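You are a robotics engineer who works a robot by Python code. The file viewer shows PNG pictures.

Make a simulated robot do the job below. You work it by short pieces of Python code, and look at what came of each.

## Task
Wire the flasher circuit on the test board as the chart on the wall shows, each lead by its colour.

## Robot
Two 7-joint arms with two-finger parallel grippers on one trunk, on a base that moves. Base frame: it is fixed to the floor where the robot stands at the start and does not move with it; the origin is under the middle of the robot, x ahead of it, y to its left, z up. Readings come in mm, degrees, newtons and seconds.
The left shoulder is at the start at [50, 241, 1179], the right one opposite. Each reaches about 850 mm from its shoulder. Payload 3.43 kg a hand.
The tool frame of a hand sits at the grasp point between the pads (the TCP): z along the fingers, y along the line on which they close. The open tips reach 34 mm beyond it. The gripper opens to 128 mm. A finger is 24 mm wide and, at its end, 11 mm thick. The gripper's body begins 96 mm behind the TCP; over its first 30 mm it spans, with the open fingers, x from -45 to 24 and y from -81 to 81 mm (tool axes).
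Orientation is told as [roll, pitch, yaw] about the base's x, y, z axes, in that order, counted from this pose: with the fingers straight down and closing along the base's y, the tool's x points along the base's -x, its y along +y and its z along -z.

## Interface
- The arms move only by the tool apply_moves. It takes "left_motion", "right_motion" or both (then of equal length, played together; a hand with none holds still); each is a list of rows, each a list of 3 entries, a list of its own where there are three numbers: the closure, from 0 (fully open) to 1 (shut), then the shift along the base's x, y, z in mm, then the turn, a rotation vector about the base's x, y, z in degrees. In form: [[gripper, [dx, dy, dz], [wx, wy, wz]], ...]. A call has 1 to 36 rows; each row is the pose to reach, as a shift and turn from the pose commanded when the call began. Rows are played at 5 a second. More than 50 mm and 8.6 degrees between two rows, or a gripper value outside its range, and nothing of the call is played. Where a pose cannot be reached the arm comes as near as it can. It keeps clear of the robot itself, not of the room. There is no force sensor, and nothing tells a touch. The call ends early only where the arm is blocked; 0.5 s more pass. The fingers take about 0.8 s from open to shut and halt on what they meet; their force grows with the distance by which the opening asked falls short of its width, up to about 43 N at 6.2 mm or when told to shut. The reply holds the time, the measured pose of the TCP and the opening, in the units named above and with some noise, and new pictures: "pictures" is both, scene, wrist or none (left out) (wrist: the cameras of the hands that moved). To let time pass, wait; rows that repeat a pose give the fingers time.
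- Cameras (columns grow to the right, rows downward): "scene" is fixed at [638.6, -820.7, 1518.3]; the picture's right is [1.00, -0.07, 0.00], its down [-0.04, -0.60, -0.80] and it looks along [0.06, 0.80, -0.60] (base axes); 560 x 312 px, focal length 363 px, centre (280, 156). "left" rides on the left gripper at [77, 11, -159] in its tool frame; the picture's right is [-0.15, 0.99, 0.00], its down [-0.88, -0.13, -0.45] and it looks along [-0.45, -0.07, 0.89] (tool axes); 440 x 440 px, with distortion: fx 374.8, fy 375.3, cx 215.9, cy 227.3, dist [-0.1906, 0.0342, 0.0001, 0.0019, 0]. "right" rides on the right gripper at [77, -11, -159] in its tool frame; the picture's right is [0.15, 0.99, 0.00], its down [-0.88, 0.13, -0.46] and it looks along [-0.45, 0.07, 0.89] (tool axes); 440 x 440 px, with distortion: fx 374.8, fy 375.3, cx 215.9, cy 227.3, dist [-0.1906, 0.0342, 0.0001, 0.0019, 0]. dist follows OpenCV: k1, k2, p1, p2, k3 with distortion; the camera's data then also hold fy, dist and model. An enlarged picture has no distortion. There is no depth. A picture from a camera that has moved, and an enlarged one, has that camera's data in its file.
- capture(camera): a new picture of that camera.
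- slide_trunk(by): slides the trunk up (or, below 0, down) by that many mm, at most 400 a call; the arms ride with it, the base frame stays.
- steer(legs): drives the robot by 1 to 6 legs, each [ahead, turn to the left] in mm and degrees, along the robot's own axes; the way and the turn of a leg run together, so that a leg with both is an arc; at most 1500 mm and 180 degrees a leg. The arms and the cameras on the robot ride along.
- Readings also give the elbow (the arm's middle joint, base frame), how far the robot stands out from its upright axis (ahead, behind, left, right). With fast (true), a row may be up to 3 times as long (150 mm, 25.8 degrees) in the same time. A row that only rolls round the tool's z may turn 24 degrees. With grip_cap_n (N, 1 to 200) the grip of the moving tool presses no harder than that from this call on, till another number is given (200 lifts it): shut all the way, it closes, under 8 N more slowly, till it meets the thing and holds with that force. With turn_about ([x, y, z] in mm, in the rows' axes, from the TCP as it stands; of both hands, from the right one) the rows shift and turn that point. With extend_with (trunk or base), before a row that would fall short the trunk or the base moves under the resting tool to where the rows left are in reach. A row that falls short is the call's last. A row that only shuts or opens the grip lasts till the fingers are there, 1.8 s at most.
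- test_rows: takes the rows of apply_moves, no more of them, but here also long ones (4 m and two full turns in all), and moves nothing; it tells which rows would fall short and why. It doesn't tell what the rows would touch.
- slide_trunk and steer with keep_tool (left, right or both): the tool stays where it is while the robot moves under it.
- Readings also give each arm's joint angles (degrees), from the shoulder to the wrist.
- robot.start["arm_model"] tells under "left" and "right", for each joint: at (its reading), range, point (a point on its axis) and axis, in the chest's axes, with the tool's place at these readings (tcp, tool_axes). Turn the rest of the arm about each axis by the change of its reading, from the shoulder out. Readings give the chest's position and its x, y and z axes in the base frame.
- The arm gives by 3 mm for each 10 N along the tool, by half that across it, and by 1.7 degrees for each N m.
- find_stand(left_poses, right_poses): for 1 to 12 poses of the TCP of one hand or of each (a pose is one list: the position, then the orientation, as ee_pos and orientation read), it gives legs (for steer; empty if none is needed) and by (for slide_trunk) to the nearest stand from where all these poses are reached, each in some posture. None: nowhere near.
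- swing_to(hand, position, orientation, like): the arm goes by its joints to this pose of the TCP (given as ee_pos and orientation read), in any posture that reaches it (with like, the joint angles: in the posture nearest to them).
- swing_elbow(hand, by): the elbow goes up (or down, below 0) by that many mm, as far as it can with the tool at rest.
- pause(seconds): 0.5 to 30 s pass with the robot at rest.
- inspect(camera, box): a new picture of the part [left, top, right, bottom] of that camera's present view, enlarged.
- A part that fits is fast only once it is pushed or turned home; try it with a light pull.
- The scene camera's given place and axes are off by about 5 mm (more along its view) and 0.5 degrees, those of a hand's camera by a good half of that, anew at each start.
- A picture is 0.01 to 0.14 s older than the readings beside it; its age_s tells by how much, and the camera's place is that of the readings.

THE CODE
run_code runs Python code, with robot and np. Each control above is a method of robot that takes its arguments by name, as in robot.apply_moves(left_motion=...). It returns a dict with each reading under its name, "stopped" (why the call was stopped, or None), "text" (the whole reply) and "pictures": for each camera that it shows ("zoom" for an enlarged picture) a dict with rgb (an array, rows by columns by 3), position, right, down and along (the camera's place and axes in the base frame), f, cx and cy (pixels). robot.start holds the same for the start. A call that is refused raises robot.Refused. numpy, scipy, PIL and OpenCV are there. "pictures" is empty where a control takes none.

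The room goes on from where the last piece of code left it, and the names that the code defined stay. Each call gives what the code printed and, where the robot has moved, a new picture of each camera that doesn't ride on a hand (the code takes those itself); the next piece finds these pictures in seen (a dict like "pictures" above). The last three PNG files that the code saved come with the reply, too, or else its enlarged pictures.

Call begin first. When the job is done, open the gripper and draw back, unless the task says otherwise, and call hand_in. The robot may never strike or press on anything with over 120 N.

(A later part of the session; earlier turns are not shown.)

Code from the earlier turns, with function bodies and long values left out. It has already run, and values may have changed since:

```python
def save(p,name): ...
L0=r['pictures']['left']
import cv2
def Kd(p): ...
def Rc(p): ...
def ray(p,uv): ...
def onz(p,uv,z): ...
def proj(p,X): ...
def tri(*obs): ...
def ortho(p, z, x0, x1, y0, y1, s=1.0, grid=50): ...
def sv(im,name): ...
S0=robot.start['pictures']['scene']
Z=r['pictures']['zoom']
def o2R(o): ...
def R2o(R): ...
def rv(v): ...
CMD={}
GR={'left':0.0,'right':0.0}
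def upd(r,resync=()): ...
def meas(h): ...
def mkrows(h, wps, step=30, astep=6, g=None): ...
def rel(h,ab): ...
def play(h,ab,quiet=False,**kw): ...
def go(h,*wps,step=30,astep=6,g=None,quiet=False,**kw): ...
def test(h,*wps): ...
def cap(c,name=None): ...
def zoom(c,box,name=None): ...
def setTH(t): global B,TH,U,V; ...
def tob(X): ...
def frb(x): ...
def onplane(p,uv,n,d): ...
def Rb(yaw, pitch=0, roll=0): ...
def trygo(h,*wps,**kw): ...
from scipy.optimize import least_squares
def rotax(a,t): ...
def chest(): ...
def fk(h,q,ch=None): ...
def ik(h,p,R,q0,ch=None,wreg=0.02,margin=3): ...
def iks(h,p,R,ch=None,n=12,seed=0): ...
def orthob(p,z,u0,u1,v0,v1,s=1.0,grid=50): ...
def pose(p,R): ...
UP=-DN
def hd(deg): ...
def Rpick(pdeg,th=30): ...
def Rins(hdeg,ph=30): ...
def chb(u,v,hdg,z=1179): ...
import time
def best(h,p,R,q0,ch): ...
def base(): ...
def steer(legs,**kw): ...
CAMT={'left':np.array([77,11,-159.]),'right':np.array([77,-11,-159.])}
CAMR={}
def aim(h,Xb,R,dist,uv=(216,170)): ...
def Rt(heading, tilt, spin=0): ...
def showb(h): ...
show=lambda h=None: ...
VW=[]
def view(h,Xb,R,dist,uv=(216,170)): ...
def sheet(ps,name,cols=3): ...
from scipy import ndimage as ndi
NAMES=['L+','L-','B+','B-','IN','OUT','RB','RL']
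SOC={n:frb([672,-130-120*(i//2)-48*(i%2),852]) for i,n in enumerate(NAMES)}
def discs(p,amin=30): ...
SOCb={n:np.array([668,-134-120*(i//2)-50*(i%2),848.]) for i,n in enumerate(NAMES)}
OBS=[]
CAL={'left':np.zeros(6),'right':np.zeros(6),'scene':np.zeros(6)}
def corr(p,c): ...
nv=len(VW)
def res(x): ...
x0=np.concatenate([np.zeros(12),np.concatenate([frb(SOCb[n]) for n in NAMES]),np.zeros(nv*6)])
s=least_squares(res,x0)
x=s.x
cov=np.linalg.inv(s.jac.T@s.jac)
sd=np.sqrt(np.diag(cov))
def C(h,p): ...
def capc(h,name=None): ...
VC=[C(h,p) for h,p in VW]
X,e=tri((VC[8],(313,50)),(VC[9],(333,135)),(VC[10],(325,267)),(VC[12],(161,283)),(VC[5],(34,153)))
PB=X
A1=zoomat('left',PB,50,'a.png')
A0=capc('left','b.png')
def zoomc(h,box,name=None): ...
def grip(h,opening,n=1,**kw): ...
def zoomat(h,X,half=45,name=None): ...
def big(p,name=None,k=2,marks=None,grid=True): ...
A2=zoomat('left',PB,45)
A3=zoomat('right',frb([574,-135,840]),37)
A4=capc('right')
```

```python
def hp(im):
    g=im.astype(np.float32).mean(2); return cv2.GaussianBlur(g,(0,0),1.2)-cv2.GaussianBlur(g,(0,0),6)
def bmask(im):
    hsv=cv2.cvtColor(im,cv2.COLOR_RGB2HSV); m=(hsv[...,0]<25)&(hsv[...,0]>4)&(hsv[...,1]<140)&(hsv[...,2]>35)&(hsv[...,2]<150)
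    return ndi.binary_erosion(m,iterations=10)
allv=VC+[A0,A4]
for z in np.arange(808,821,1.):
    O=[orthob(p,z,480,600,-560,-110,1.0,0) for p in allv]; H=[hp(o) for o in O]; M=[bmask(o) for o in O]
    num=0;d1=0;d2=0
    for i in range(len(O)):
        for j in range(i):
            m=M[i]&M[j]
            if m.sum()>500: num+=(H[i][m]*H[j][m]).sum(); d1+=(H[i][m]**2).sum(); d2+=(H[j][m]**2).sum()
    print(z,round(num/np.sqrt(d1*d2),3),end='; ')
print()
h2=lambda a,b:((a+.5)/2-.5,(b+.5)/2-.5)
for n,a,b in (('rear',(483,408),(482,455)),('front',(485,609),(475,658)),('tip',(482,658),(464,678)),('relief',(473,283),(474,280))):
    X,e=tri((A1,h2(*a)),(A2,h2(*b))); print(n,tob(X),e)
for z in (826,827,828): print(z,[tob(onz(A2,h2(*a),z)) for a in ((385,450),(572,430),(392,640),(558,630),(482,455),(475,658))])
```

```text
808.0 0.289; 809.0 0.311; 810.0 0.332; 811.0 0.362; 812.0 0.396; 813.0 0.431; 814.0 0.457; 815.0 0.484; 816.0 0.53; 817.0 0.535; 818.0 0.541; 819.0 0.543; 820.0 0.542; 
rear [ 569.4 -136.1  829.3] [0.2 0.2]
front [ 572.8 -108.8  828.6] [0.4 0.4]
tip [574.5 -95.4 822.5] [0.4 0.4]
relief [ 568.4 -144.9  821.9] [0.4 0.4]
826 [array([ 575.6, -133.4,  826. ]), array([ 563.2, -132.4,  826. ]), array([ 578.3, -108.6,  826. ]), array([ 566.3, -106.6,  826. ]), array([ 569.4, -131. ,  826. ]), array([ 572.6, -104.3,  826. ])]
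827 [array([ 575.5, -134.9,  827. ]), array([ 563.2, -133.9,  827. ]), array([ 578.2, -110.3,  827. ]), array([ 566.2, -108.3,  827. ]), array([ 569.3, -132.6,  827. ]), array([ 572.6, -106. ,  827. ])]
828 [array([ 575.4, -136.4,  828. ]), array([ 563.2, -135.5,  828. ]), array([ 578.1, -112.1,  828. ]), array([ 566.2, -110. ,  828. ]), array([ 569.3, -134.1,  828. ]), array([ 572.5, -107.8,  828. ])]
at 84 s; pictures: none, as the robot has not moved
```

```python
p,R=meas('left')
for a in ((118,580),(753,488),(165,750),(745,520)):
    for yy in (17.2,18.5):
        s_=-1 if a[0]<440 else 1
        X=onplane(A2,h2(*a),R[:,1],p@R[:,1]+s_*yy); print(a,yy,R.T@(X-p))
trygo('right',(frb([420,-640,1100]),Rt(30,35,150)))
A5=zoomc('left',[130,130,330,330])
SS=cap('scene'); uv=proj(SS,PB)[0]; print(uv)
SZ=zoom('scene',[uv[0]-47,uv[1]-36,uv[0]+47,uv[1]+17])
big(A5,'a.png'); big(SZ,'b.png')
```

```text
(118, 580) 17.2 [  8.6 -17.2  42.3]
(118, 580) 18.5 [  5.7 -18.5  51.3]
(753, 488) 17.2 [ 36.3  17.2 -41.4]
(753, 488) 18.5 [ 26.1  18.5 -10.6]
(165, 750) 17.2 [ -4.4 -17.2  47.5]
(165, 750) 18.5 [ -8.  -18.5  56.7]
(745, 520) 17.2 [ 31.7  17.2 -31. ]
(745, 520) 18.5 [20.2 18.5  2.5]
right bench [ 419.7 -639.3 1098.7] z-axis [0.5, 0.287, -0.817] open 128.3 err [-0.5  0.6 -1.3] q [ 134.  102. -103.  129.  -78.   83.  -28.] elbow [  69. -826. 1144.]
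[242.2 170.3]
at 85 s; pictures: scene, a.png, b.png
```

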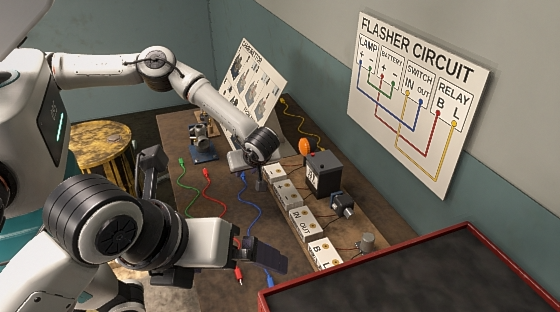

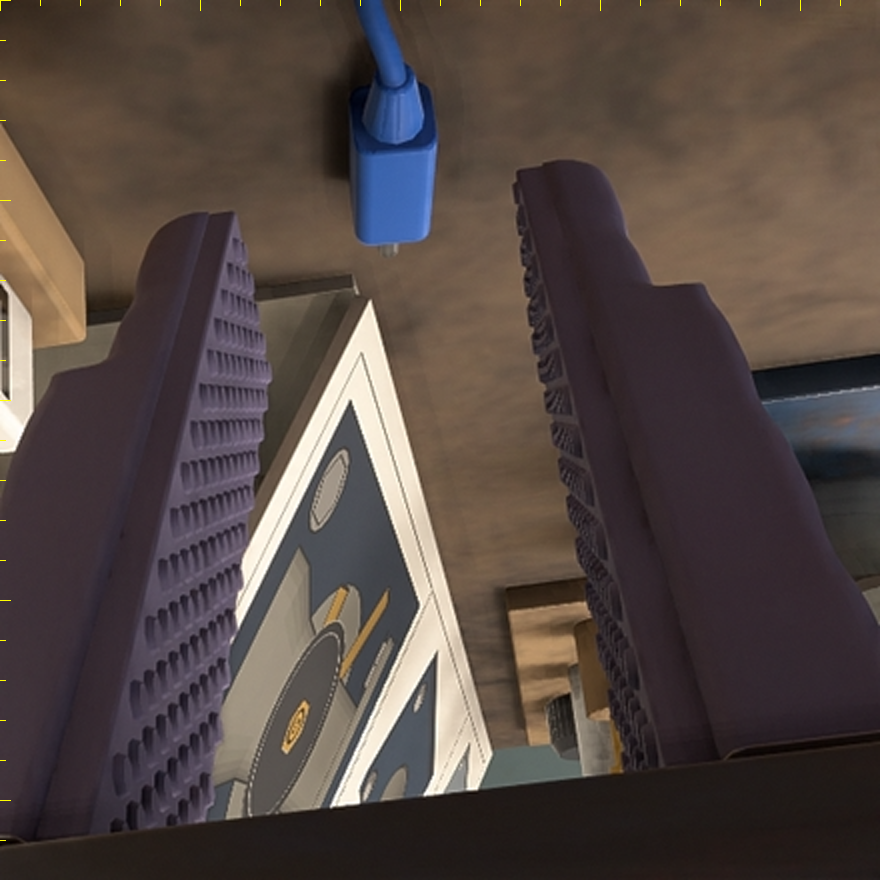

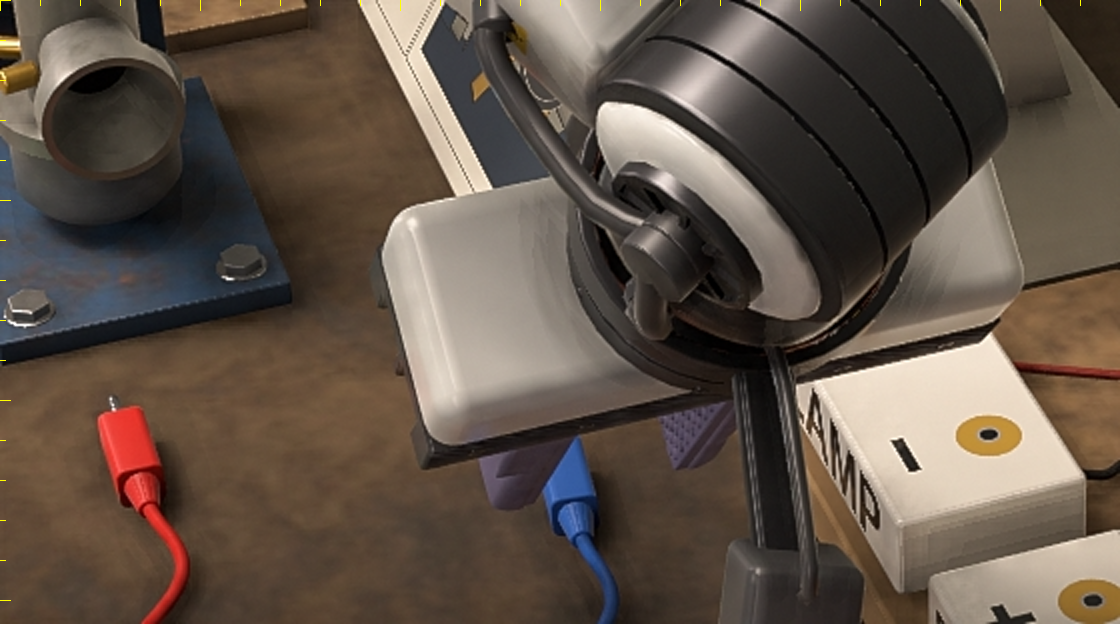

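```python
p,R=meas('left')
for im,a in ((A2,(118,580)),(A2,(753,488)),(A5,(236,211)),(A5,(517,171)),(A5,(272,378))):
    X=onplane(im,h2(*a),R[:,2],p@R[:,2]+34); print(a,R.T@(X-p))
ZB=816.5
def pickpose(cb,heading,th=40,clear=1.5,along=-1.0):
    # lowest finger corner (tool x=12,z=34) above the bench, under the body's centre (+along)
    R=Rpick(heading,th); c=frb([cb[0],cb[1],ZB+clear])+hd(heading)*along
    return c-R@np.array([12,0,34.]),R
pp,Rp=pickpose([571.1,-122.4],82.9)
print(tob(pp))
# leading corner
print(tob(pp+Rp@np.array([-12,0,34.])), tob(pp+Rp@np.array([24,81,-96.])), tob(pp+Rp@np.array([24,-81,-126.])),tob(pp+Rp@CAMT['left']))
trygo('left',(pp+UP*18-hd(82.9)*4,Rp),step=15)
A6=zoomat('left',frb([571.1,-122.4,825]),50); big(A6,'a.png')
```

```text
(118, 580) [ 11.2 -16.   34. ]
(753, 488) [11.  20.4 34. ]
(236, 211) [ 10.5 -17.3  34. ]
(517, 171) [10.3 18.9 34. ]
(272, 378) [-13.5 -17.   34. ]
[ 569.4 -136.   851.8]
[ 573.2 -105.1  833.4] [ 479.1 -205.4  909.9] [ 637.5 -244.6  932.9] [ 538.6 -294.6  924.1]
left bench [ 569.3 -140.7  868.4] z-axis [0.081, 0.638, -0.766] open 34.4 err [ 0.6 -0.6 -1.4] q [  96.   -4. -129.   65.  -87.   92.  -31.] elbow [ 401.  -76. 1201.]
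at 86 s; pictures: scene, a.png
```

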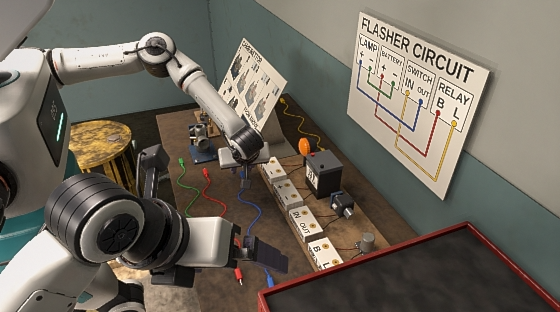

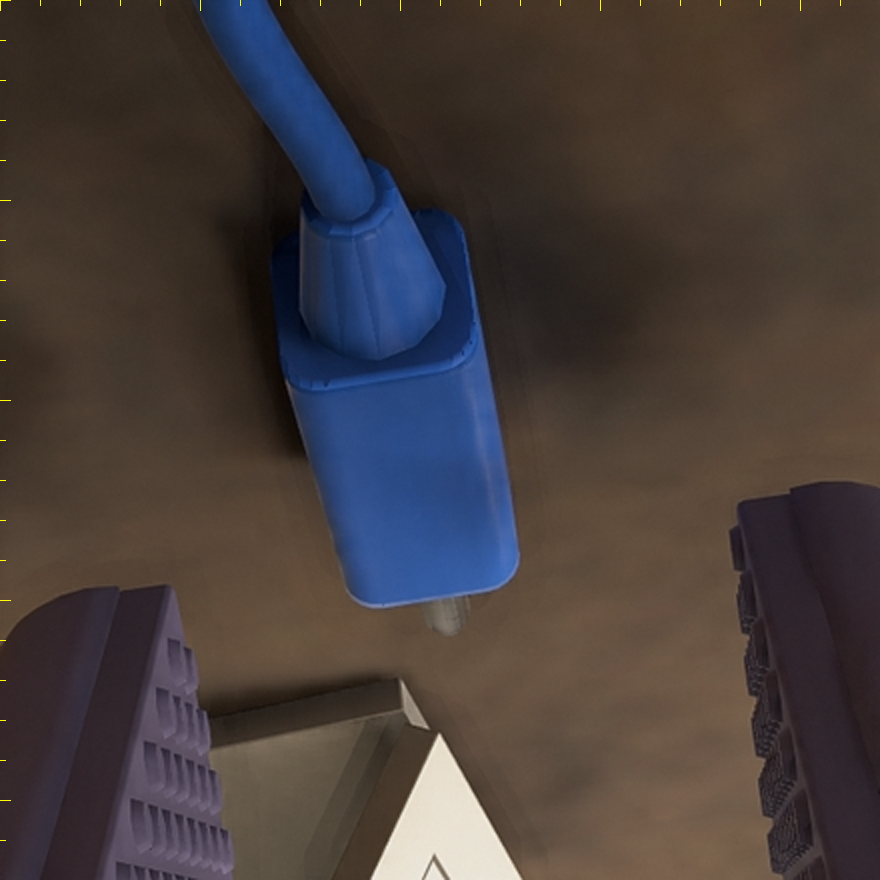

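```python
p,R=CMD['left']
r=robot.apply_moves(left_motion=[[GR['left'],[0,0,0],[0,0,0]]],right_motion=[[GR['right'],[0,0,0],[0,0,0]]],pictures='wrist'); upd(r)
for h in ('left','right'):
    pm,Rm=meas(h); pic=r['pictures'][h]
    CAMT[h]=Rm.T@(pic['position']-pm); M=Rm.T@Rc(pic); u_,_,vt=np.linalg.svd(M); CAMR[h]=u_@vt
    print(h,np.round(CAMT[h],2).tolist(),np.round(CAMR[h],4).tolist())
a=tob(onz(A6,h2(385,377),828.7)); b=tob(onz(A6,h2(437,598),828.7)); print(a,b,(a+b)/2,np.degrees(np.arctan2(*(b-a)[[1,0]])))
a=tob(onz(A2,h2(482,455),828.7)); b=tob(onz(A2,h2(475,658),828.7)); print(a,b,(a+b)/2,np.degrees(np.arctan2(*(b-a)[[1,0]])))
print(r.keys()); print(robot.capture(camera='left').keys())
```

```text
left [76.06, 12.77, -158.88] [[-0.1449, -0.8802, -0.4519], [0.9894, -0.1287, -0.0665], [0.0004, -0.4568, 0.8896]]
right [76.3, -12.25, -159.6] [[0.1469, -0.8799, -0.4519], [0.9891, 0.1297, 0.069], [-0.0021, -0.4571, 0.8894]]
[ 570.4 -135.   828.7] [ 573.8 -108.1  828.7] [ 572.1 -121.5  828.7] 82.77021695496038
[ 569.2 -135.2  828.7] [ 572.4 -109.   828.7] [ 570.8 -122.1  828.7] 83.030266425094
dict_keys(['stopped', 'text', 'time_s', 'left_ee_pos', 'left_orientation', 'left_opening', 'left_joint angles', 'left_elbow', 'right_ee_pos', 'right_orientation', 'right_opening', 'right_joint angles', 'right_elbow', "left joints allow a turn about the tool's z of", "right joints allow a turn about the tool's z of", 'trunk travel left (down, up)', 'robot x, y, heading', 'stands out', 'chest position', 'chest axes', 'pictures'])
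dict_keys(['stopped', 'text', 'taken', 'pictures'])
at 86 s; pictures: scene
```

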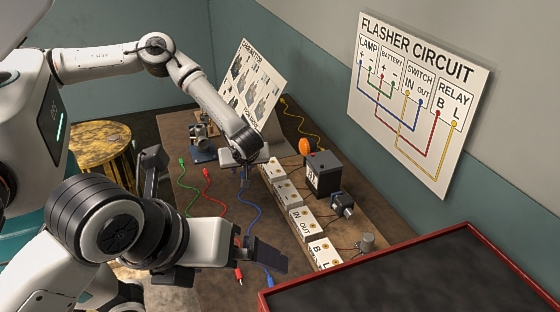

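```python
t0=time.time()
acc={'left':[], 'right':[]}
for i in range(12):
    r=robot.apply_moves(left_motion=[[GR['left'],[0,0,0],[0,0,0]]],right_motion=[[GR['right'],[0,0,0],[0,0,0]]],pictures='wrist'); upd(r)
    for h in acc:
        pm,Rm=meas(h); pic=r['pictures'][h]; acc[h].append((Rm.T@(pic['position']-pm),Rm.T@Rc(pic),pm,pic['position']))
for h in acc:
    print(h,np.round(np.mean([a[0] for a in acc[h]],0),2).tolist(),np.round(np.mean([a[1] for a in acc[h]],0),4).tolist(),np.std([a[2] for a in acc[h]],0),np.std([a[3] for a in acc[h]],0))
print(time.time()-t0)
for h,sg in (('left',1),('right',-1)):
    CAMT[h]=np.array([77,11.4*sg,-159.]); al=np.array([-77,-11.4*sg,151.8]); al/=np.linalg.norm(al); ri=np.array([-11.4*sg,77,0]); ri/=np.linalg.norm(ri)
    CAMR[h]=np.array([ri,np.cross(al,ri),al]).T; print(np.round(CAMR[h],4).tolist())
pp,Rp=pickpose([571.3,-121.9],82.9,along=-7.5,clear=2.0)
trygo('left',(pp+UP*6,Rp),step=8)
A7=zoomat('left',frb([571.1,-122.4,825]),50); big(A7,'a.png')
```

```text
left [76.01, 12.98, -159.13] [[-0.1494, -0.8792, -0.4524], [0.9888, -0.1326, -0.069], [0.0006, -0.4576, 0.8892]] [0. 0. 0.] [0.  0.1 0. ]
right [76.29, -12.16, -159.57] [[0.147, -0.8799, -0.4519], [0.9892, 0.1298, 0.0691], [-0.0022, -0.4571, 0.8894]] [0. 0. 0.] [0. 0. 0.]
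11.487002849578857
[[-0.1465, -0.8802, -0.4514], [0.9892, -0.1303, -0.0668], [0.0, -0.4563, 0.8898]]
[[0.1465, -0.8802, -0.4514], [0.9892, 0.1303, 0.0668], [0.0, -0.4563, 0.8898]]
left bench [ 569.1 -142.   858. ] z-axis [0.078, 0.639, -0.765] open 34.4 err [ 0.3  0.  -0.3] q [  95.   -5. -130.   64.  -88.   91.  -31.] elbow [ 403.  -83. 1194.]
at 91 s; pictures: scene, a.png
```

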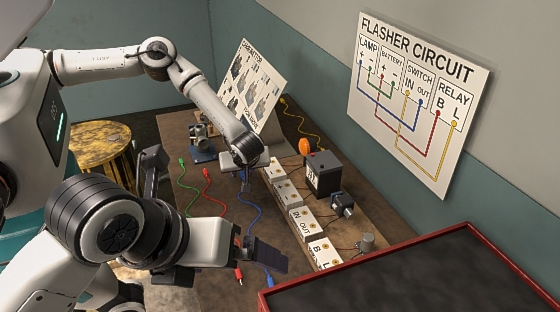

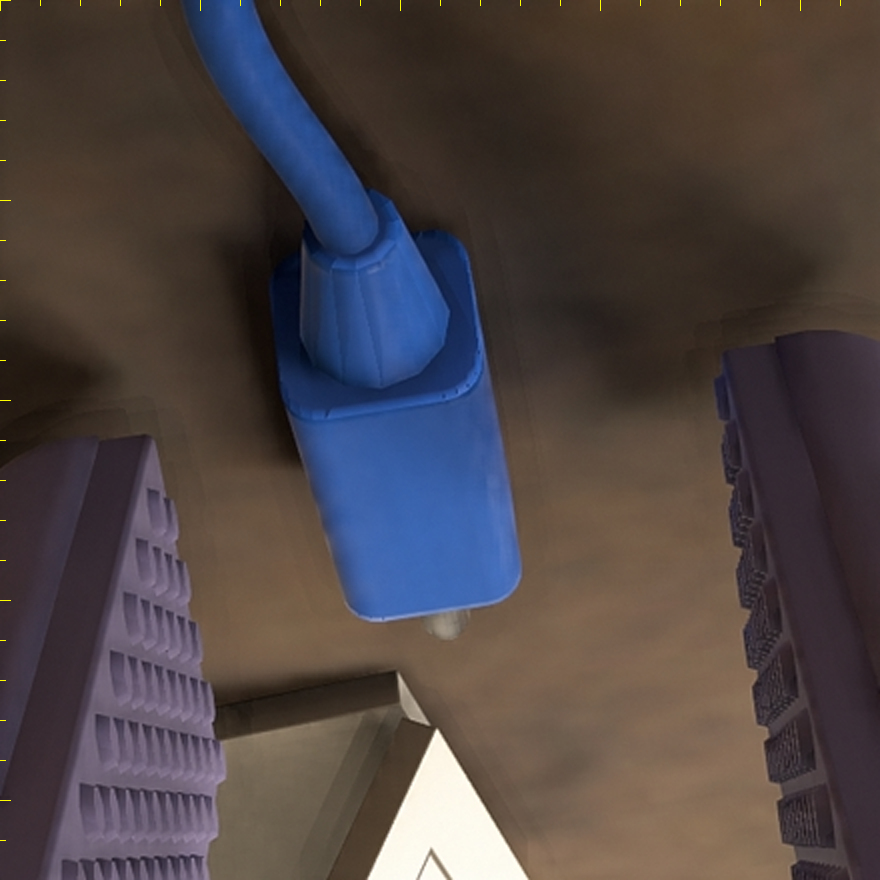

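```python
def toolcam(h,pic):
    q=dict(pic); q['position']=CAMT[h].copy(); q['right'],q['down'],q['along']=CAMR[h].T; return corr(q,CAL[h])
T7=toolcam('left',A7); Z3=np.array([0,0,1.])
f1=onplane(T7,h2(148,435),Z3,34); f2=onplane(T7,h2(725,351),Z3,34); print(f1,f2)
pm,Rm=meas('left'); n=Rm.T@UP; d=828.7-pm[2]
a=onplane(T7,h2(388,408),n,d); b=onplane(T7,h2(438,614),n,d); print(a,b)
dy=(a[1]+b[1])/2-(f1[1]+f2[1])/2; print(dy)
pp2=pp+Rp[:,1]*dy
trygo('left',(pp2,Rp),step=3)
A8=zoomat('left',frb([571.1,-122.4,825]),50)
grip('left',0)
A9=zoomat('left',frb([571.1,-122.4,825]),50); sheet([big(A8),big(A9)],'a.png',2)
```

```text
[ 10.9 -17.4  34. ] [10.8 19.  34. ]
[12.4 -1.8 27.8] [-8.6 -1.9 45.5]
-2.702867769367624
left bench [ 570.7 -142.4  853.6] z-axis [0.078, 0.639, -0.765] open 34.4 err [-0.7 -0.4  1.3] q [  92.   -4. -126.   62.  -92.   93.  -32.] elbow [ 404.  -79. 1181.]
left bench [ 570.6 -142.4  853.6] z-axis [0.08, 0.639, -0.765] open 10.3 err [-0.8 -0.5  1.3] q [  93.   -4. -126.   62.  -92.   93.  -32.] elbow [ 404.  -79. 1181.]
at 92 s; pictures: scene, a.png
```

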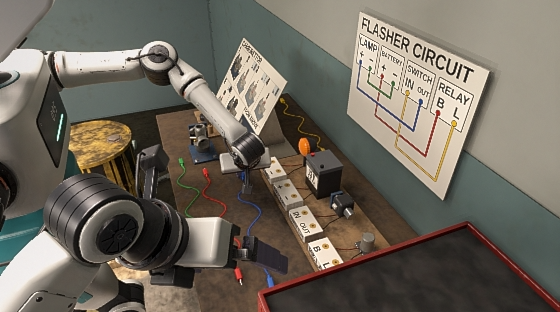

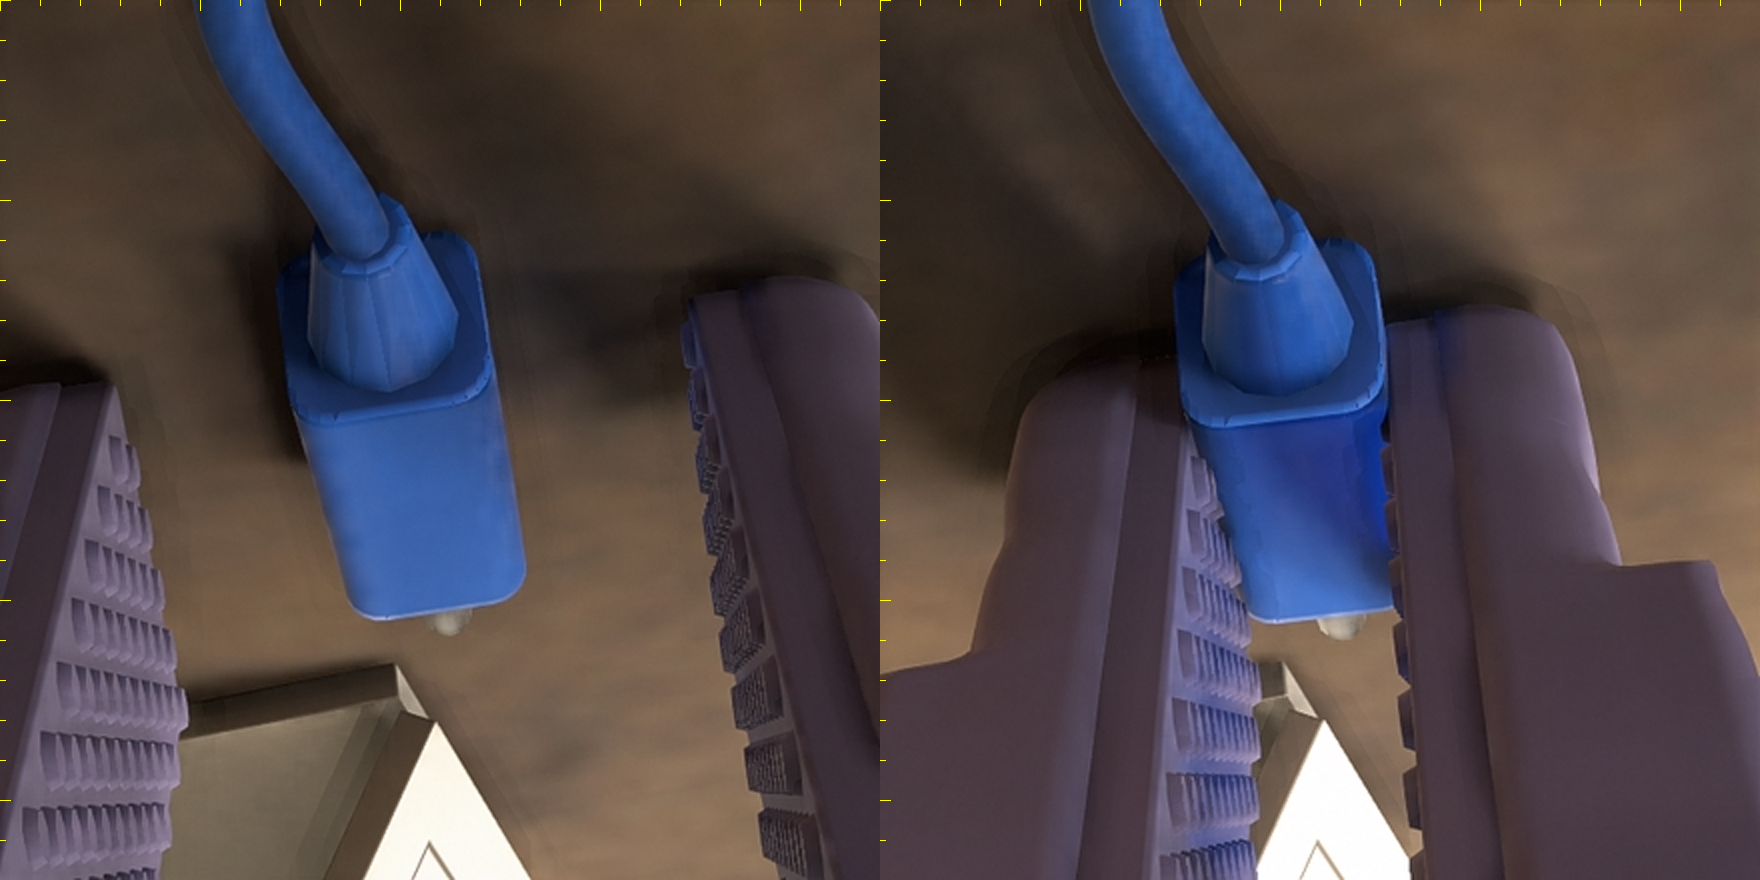

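```python
pm,Rm=meas('left'); T9=toolcam('left',A9); n=Rm.T@UP; d=828.7-pm[2]
a=onplane(T9,h2(405,420),n,d); b=onplane(T9,h2(445,617),n,d); tipv=onplane(T9,h2(462,615),n,d-6.1)
ax=(b-a)/np.linalg.norm(b-a); print(a,b,np.round(ax,3).tolist(),np.linalg.norm(b-a),tipv)
AX=np.array([-np.cos(np.radians(40)),0,np.sin(np.radians(40))])
cen=(a+b)/2-n*6.1; TIP=cen+AX*28; print('cen',cen,'tip',TIP)
def at(Xb,R,pt): return (frb(Xb)-R@pt,R)
G0=cen.copy()
w=[at([571,-135,850],Rp,G0),at([565,-170,895],Rp,G0),at([570,-185,905],Rt(45,25,-90),G0),at([590,-180,915],Rt(15,38,180),G0),at([620,-160,920],Rins(15,40),G0)]
print(test('left',*w))
trygo('left',*w[:2],step=15)
B1=zoomc('left',[160,120,270,230])
trygo('left',*w[2:],step=15,astep=6)
B2=zoomc('left',[160,120,270,230]); B3=capc('left')
sheet([B1,B2,B3],'a.png')
```

```text
[ 8.9  0.3 25. ] [-11.7  -0.1  42.4] [-0.765, -0.017, 0.644] 26.968122330818385 [-17.2   0.5  55. ]
cen [ 2.5  0.1 38.4] tip [-18.9   0.1  56.4]
every row is in reach
left bench [ 561.9 -193.   925.5] z-axis [0.077, 0.638, -0.766] open 10.2 err [-0.2 -0.6 -0.5] q [  99.   -9. -121.   61.  -87.  101.  -32.] elbow [ 397. -100. 1212.]
left bench [ 590.  -166.9  942.9] z-axis [0.74, 0.198, -0.643] open 10.2 err [-0.3  1.   0.2] q [ 103.   19. -121.  112. -137.   81.  121.] elbow [ 390.   48. 1240.]
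at 100 s; pictures: scene, a.png
```

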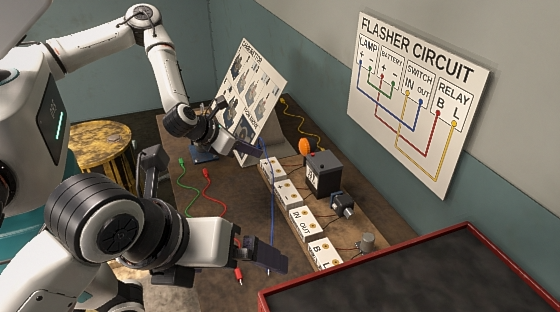

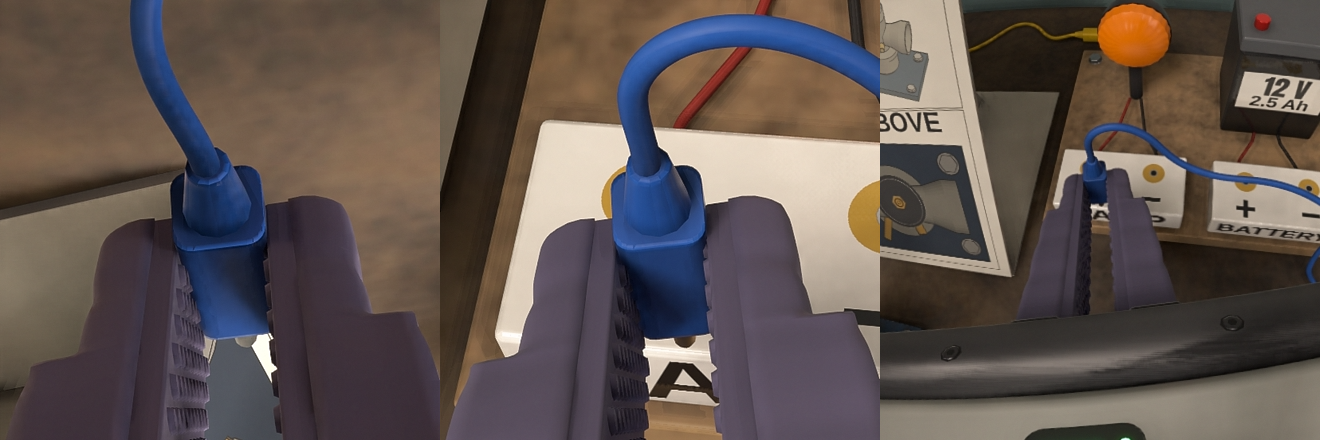

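```python
Ri=Rins(15,40)
def tipto(h,X,R,tip,**kw): return trygo(h,(np.array(X)-R@tip,R),**kw)
tipto('left',SOC['L+']+UP*14,Ri,TIP,step=10)
def szoom(X,half=47):
    uv=proj(corr(S0,CAL['scene']),X)[0]
    return corr(zoom('scene',[round(uv[0]-half),round(uv[1]-half*312/560),round(uv[0]+half),round(uv[1]+half*312/560)]),CAL['scene'])
D1=zoomat('left',SOC['L+']+UP*14,37)
D2=szoom(SOC['L+']+UP*14,30)
pm,Rm=meas('left'); tw=pm+Rm@TIP
big(D1,'a.png',marks=[tw,SOC['L+']]); big(D2,'b.png',marks=[tw,SOC['L+'],SOC['L-']])
```

```text
left bench [ 636.5 -145.7  922. ] z-axis [0.738, 0.198, -0.645] open 10.2 err [ 0.4  1.2 -1.2] q [ 101.   21. -123.  103. -139.   73.  116.] elbow [ 387.   56. 1226.]
at 102 s; pictures: scene, a.png, b.png
```

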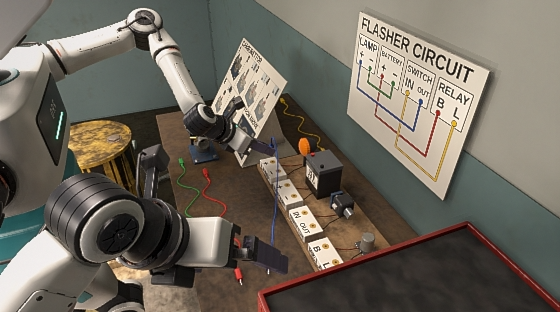

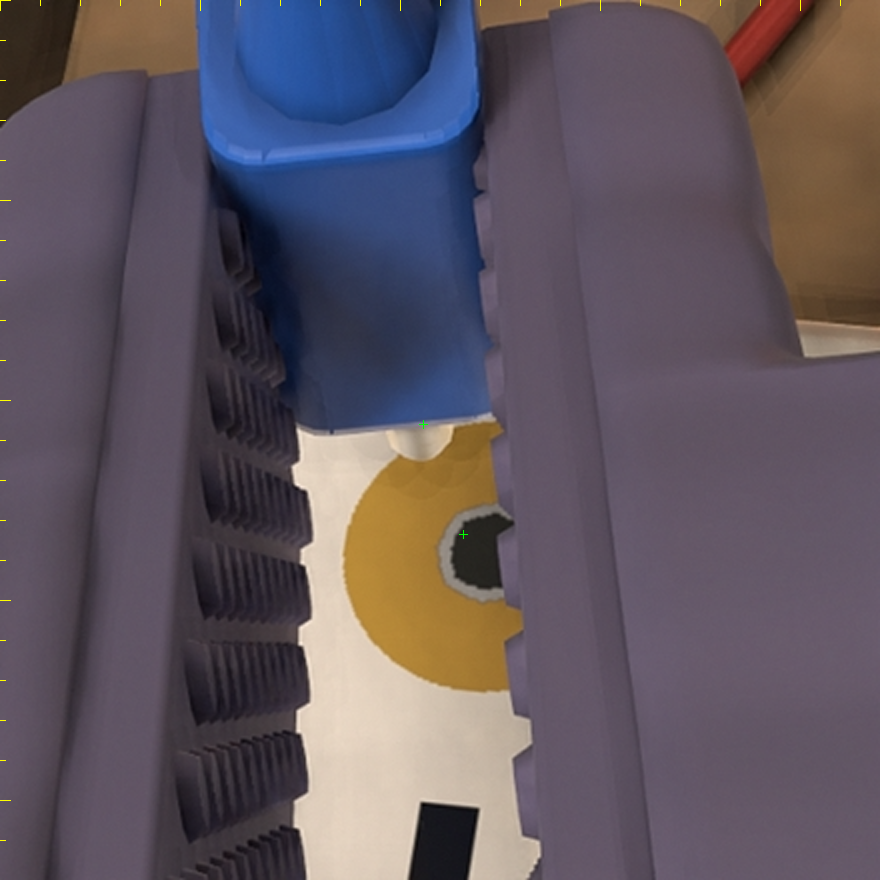

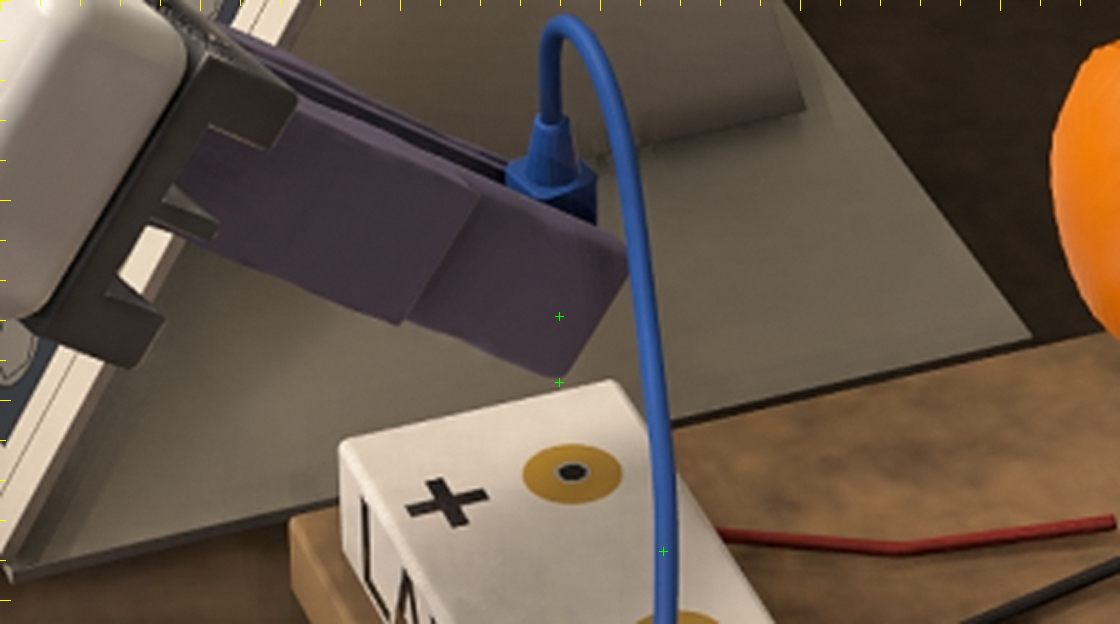

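```python
# scene camera calibration from sockets
SZs=[Z]
d=discs(Z,8); print(d)
obs=[(Z,x[:2]) for x in d]
js=[np.argmin([np.linalg.norm(onz(Z,x[:2],850)-SOC[n]) for n in NAMES]) for x in d]; print(js)
Rs=Rt(72,45,360)
ps=aim('right',tob(SOC['L+'])+[0,0,8],Rs,450,(216,140)); print(tob(ps),tob(ps+Rs@CAMT['right']))
w=[(frb([480,-560,1080]),Rt(55,40,240)),(frb([540,-450,1030]),Rt(70,45,320)),(ps,Rs)]
if trygo('right',*w,astep=8):
    E1=zoomat('right',SOC['L+']+UP*14,37); E0=capc('right')
    pm,Rm=meas('left'); tw=pm+Rm@TIP
    sheet([big(E1,marks=[tw,SOC['L+']]),big(E0)],'a.png',2)
```

```text
[[434.5  53.1  95. ]
 [464.9 113.1 500. ]
 [270.5 125.7  14. ]
 [277.5 137.   14. ]
 [288.5 154.5  20. ]
 [297.  168.1  18. ]
 [310.  188.7  26. ]
 [320.2 204.9  29. ]
 [336.  230.2  38. ]]
[np.int64(0), np.int64(3), np.int64(0), np.int64(1), np.int64(2), np.int64(3), np.int64(4), np.int64(5), np.int64(6)]
[ 602.9 -347.7 1040.8] [ 562.2 -510.  1098.8]
right bench [ 603.8 -346.5 1040.7] z-axis [0.218, 0.671, -0.708] open 128.3 err [ 0.5  1.5 -0.1] q [ 116.   38. -123.   91.  -36.   37.  133.] elbow [ 333. -699. 1284.]
at 107 s; pictures: scene, a.png
```

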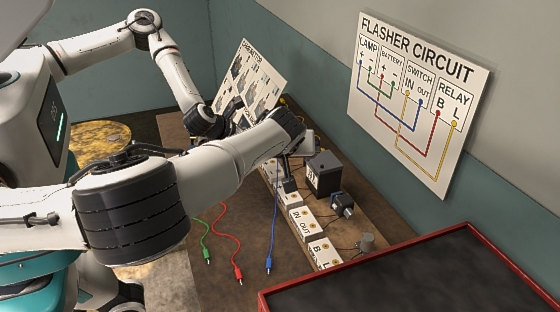

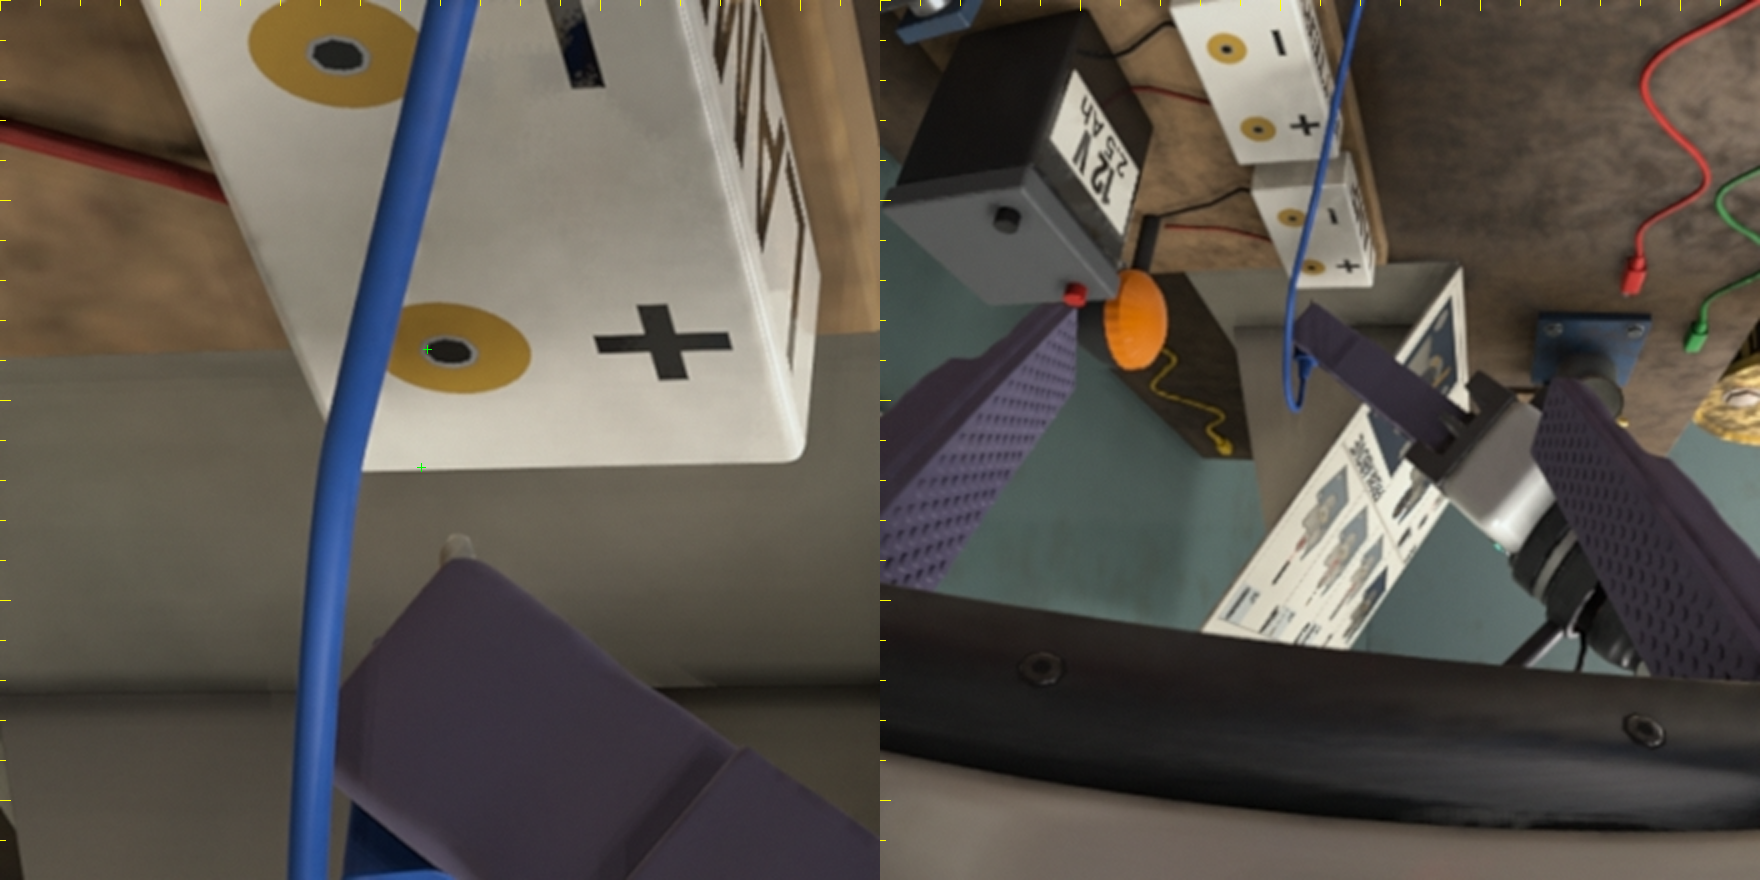

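```python
pm,Rm=meas('left')
Xt,e=tri((D1,h2(421,440)),(E1,h2(458,534))); print('tip',tob(Xt),e,'tool',Rm.T@(Xt-pm),'pred',tob(pm+Rm@TIP))
Xs,e=tri((D1,h2(489,552)),(E1,h2(449,351))); print('soc',tob(Xs),e,tob(SOC['L+']))
print('rel',tob(Xt-Xs))
# finger outline predicted
F=[pm+Rm@np.array(x) for x in ([-12,17,34],[12,17,34],[-12,6,34],[12,6,34],[-12,17,0],[12,17,0],[-12,-17,34],[12,-17,34])]
print([ (proj(E1,f)[0]*2).round() for f in F])
E2=zoomat('right',SOC['L+']+UP*35,37)
F2=[pm+Rm@(cen+AX*s_+np.array([np.sin(np.radians(40)),0,np.cos(np.radians(40))])*6.1*a_+np.array([0,6.1*b_,0])) for s_ in (-13.6,13.6) for a_ in(-1,1) for b_ in (-1,1)]
big(E2,'a.png',marks=F+F2)
```

```text
tip [ 660.6 -139.5  880.4] [0.4 0.4] tool [-15.3   0.3  47.2] pred [ 665.2 -138.1  871.7]
soc [ 663.4 -140.7  860.4] [0.6 0.6] [ 665.8 -138.8  858.5]
rel [-2.8  1.3 20.1]
[array([438., 538.]), array([273., 734.]), array([489., 594.]), array([328., 786.]), array([671., 710.]), array([498., 915.]), array([590., 704.]), array([435., 887.])]
at 107 s; pictures: a.png
```

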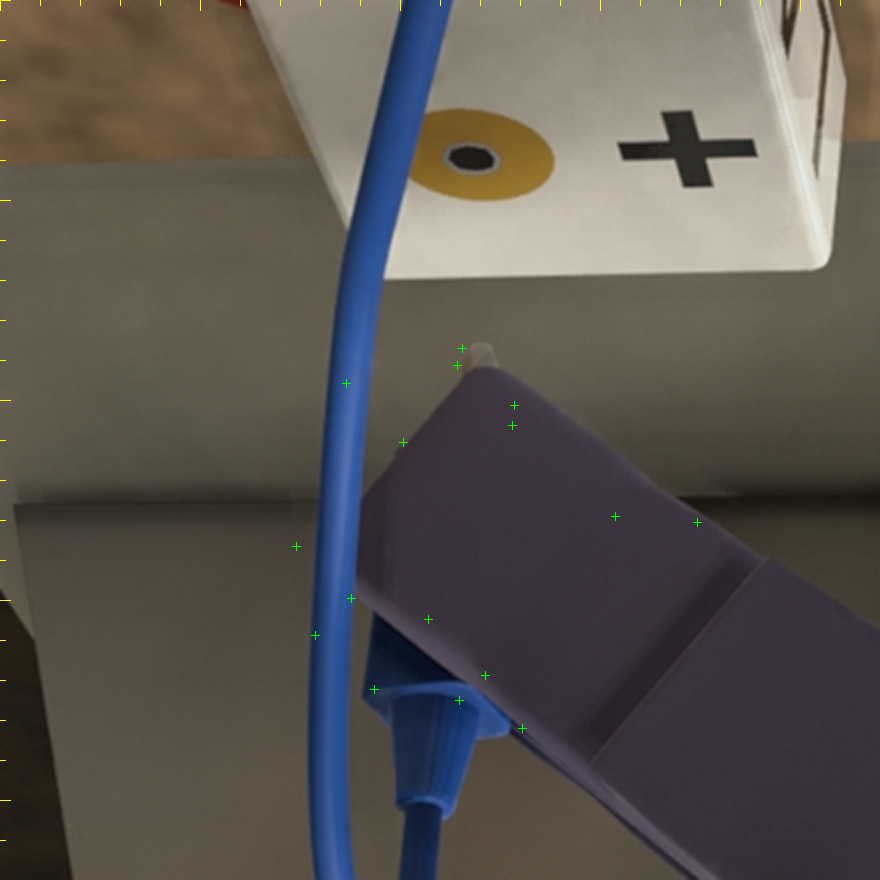

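```python
def nudge(h,db,**kw):
    p,R=CMD[h]; kw.setdefault('step',4); return go(h,(p+frb(db),R),**kw)
nudge('left',[2.8,-1.3,-15.5])
def two(X,hl=30,hr=25):
    a=zoomat('left',X,hl); b=zoomat('right',X,hr); sheet([big(a),big(b)],'a.png',2); return a,b
D1,E1=two(SOC['L+']+UP*6)
```

```text
left bench [ 638.9 -147.9  906.6] z-axis [0.74, 0.195, -0.644] open 10.2 err [ 0.2  0.1 -1.1] q [  99.   20. -123.  101. -140.   73.  116.] elbow [ 392.   52. 1214.]
at 108 s; pictures: scene, a.png
```

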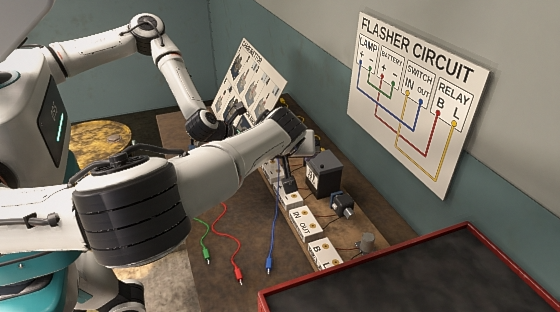

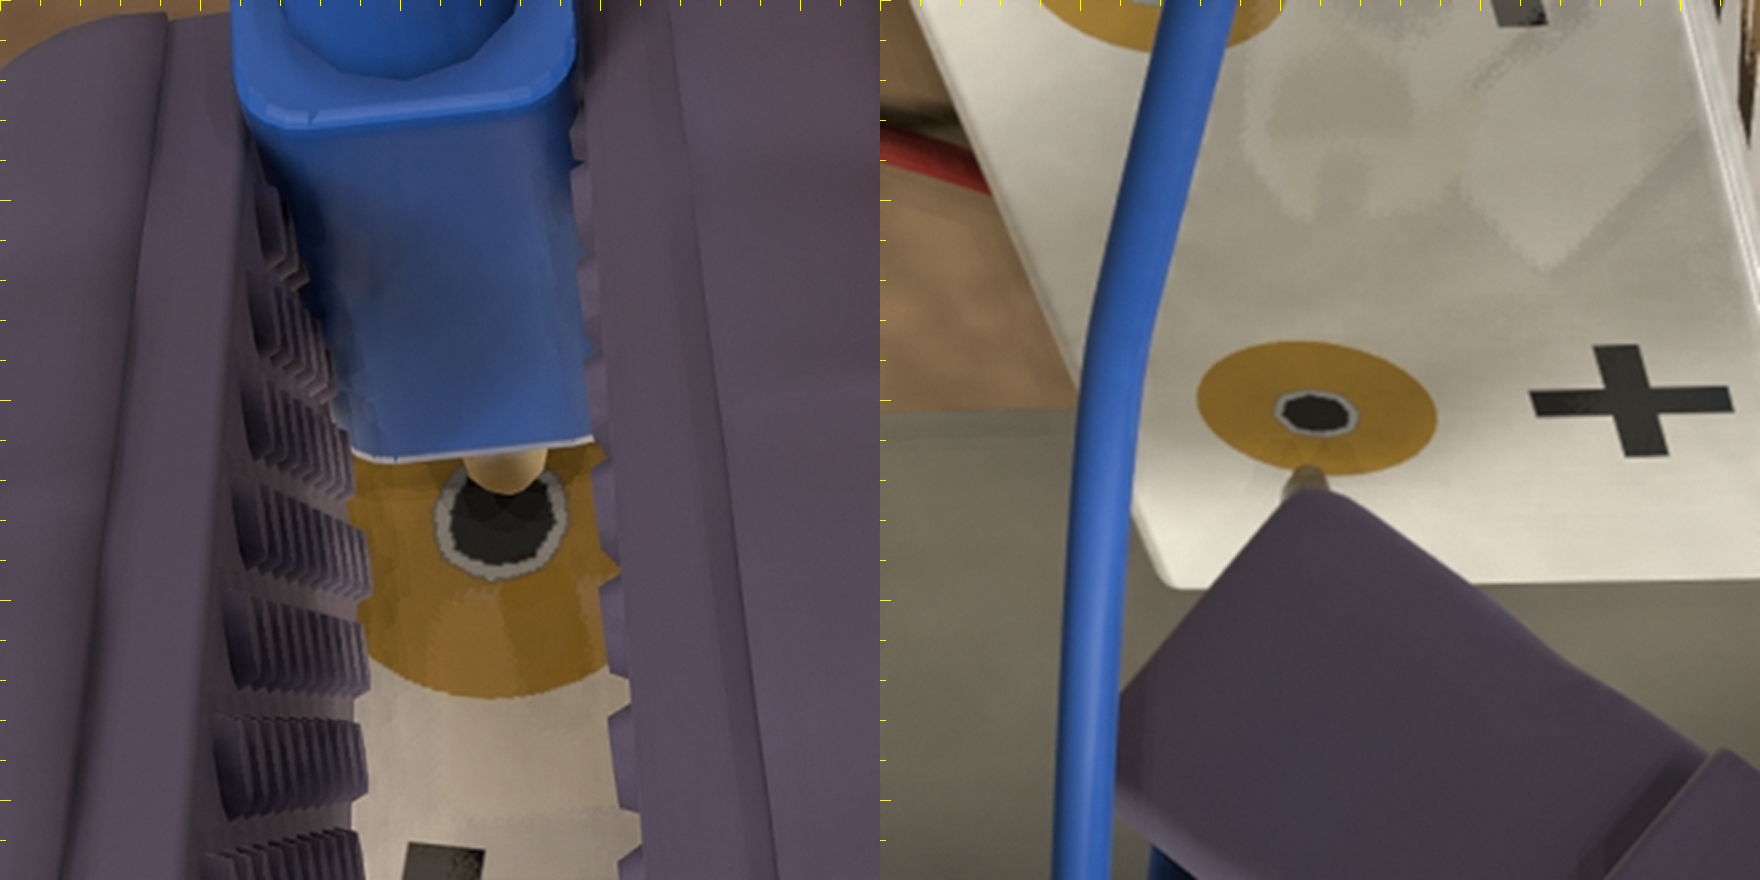

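```python
def relpos(tl,sl,tr,sr,a=None,b=None):
    a=a or D1; b=b or E1
    Xt,e=tri((a,h2(*tl)),(b,h2(*tr))); Xs,e2=tri((a,h2(*sl)),(b,h2(*sr)))
    print('tip',tob(Xt),e,'soc',tob(Xs),e2,'rel',np.round(tob(Xt-Xs),2).tolist()); return tob(Xt-Xs)
d=relpos((506,470),(501,518),(428,466),(436,413))
nudge('left',[-d[0],-d[1],-d[2]+1.0])
nudge('left',[0,0,-5],step=2)
D1,E1=two(SOC['L+']+UP*6)
```

```text
tip [ 663.8 -141.8  865.3] [0.9 0.9] soc [ 663.8 -141.1  860.7] [0.8 0.8] rel [0.01, -0.68, 4.6]
left bench [ 637.8 -147.9  903.8] z-axis [0.74, 0.195, -0.644] open 10.2 err [-0.6 -0.8 -0.3] q [  98.   20. -124.  101. -141.   72.  117.] elbow [ 393.   48. 1215.]
left bench [ 638.4 -146.8  899.6] z-axis [0.738, 0.2, -0.644] open 10.2 err [-0.4  0.5  0.5] q [  98.   19. -124.  100. -141.   72.  118.] elbow [ 395.   48. 1210.]
at 110 s; pictures: scene, a.png
```

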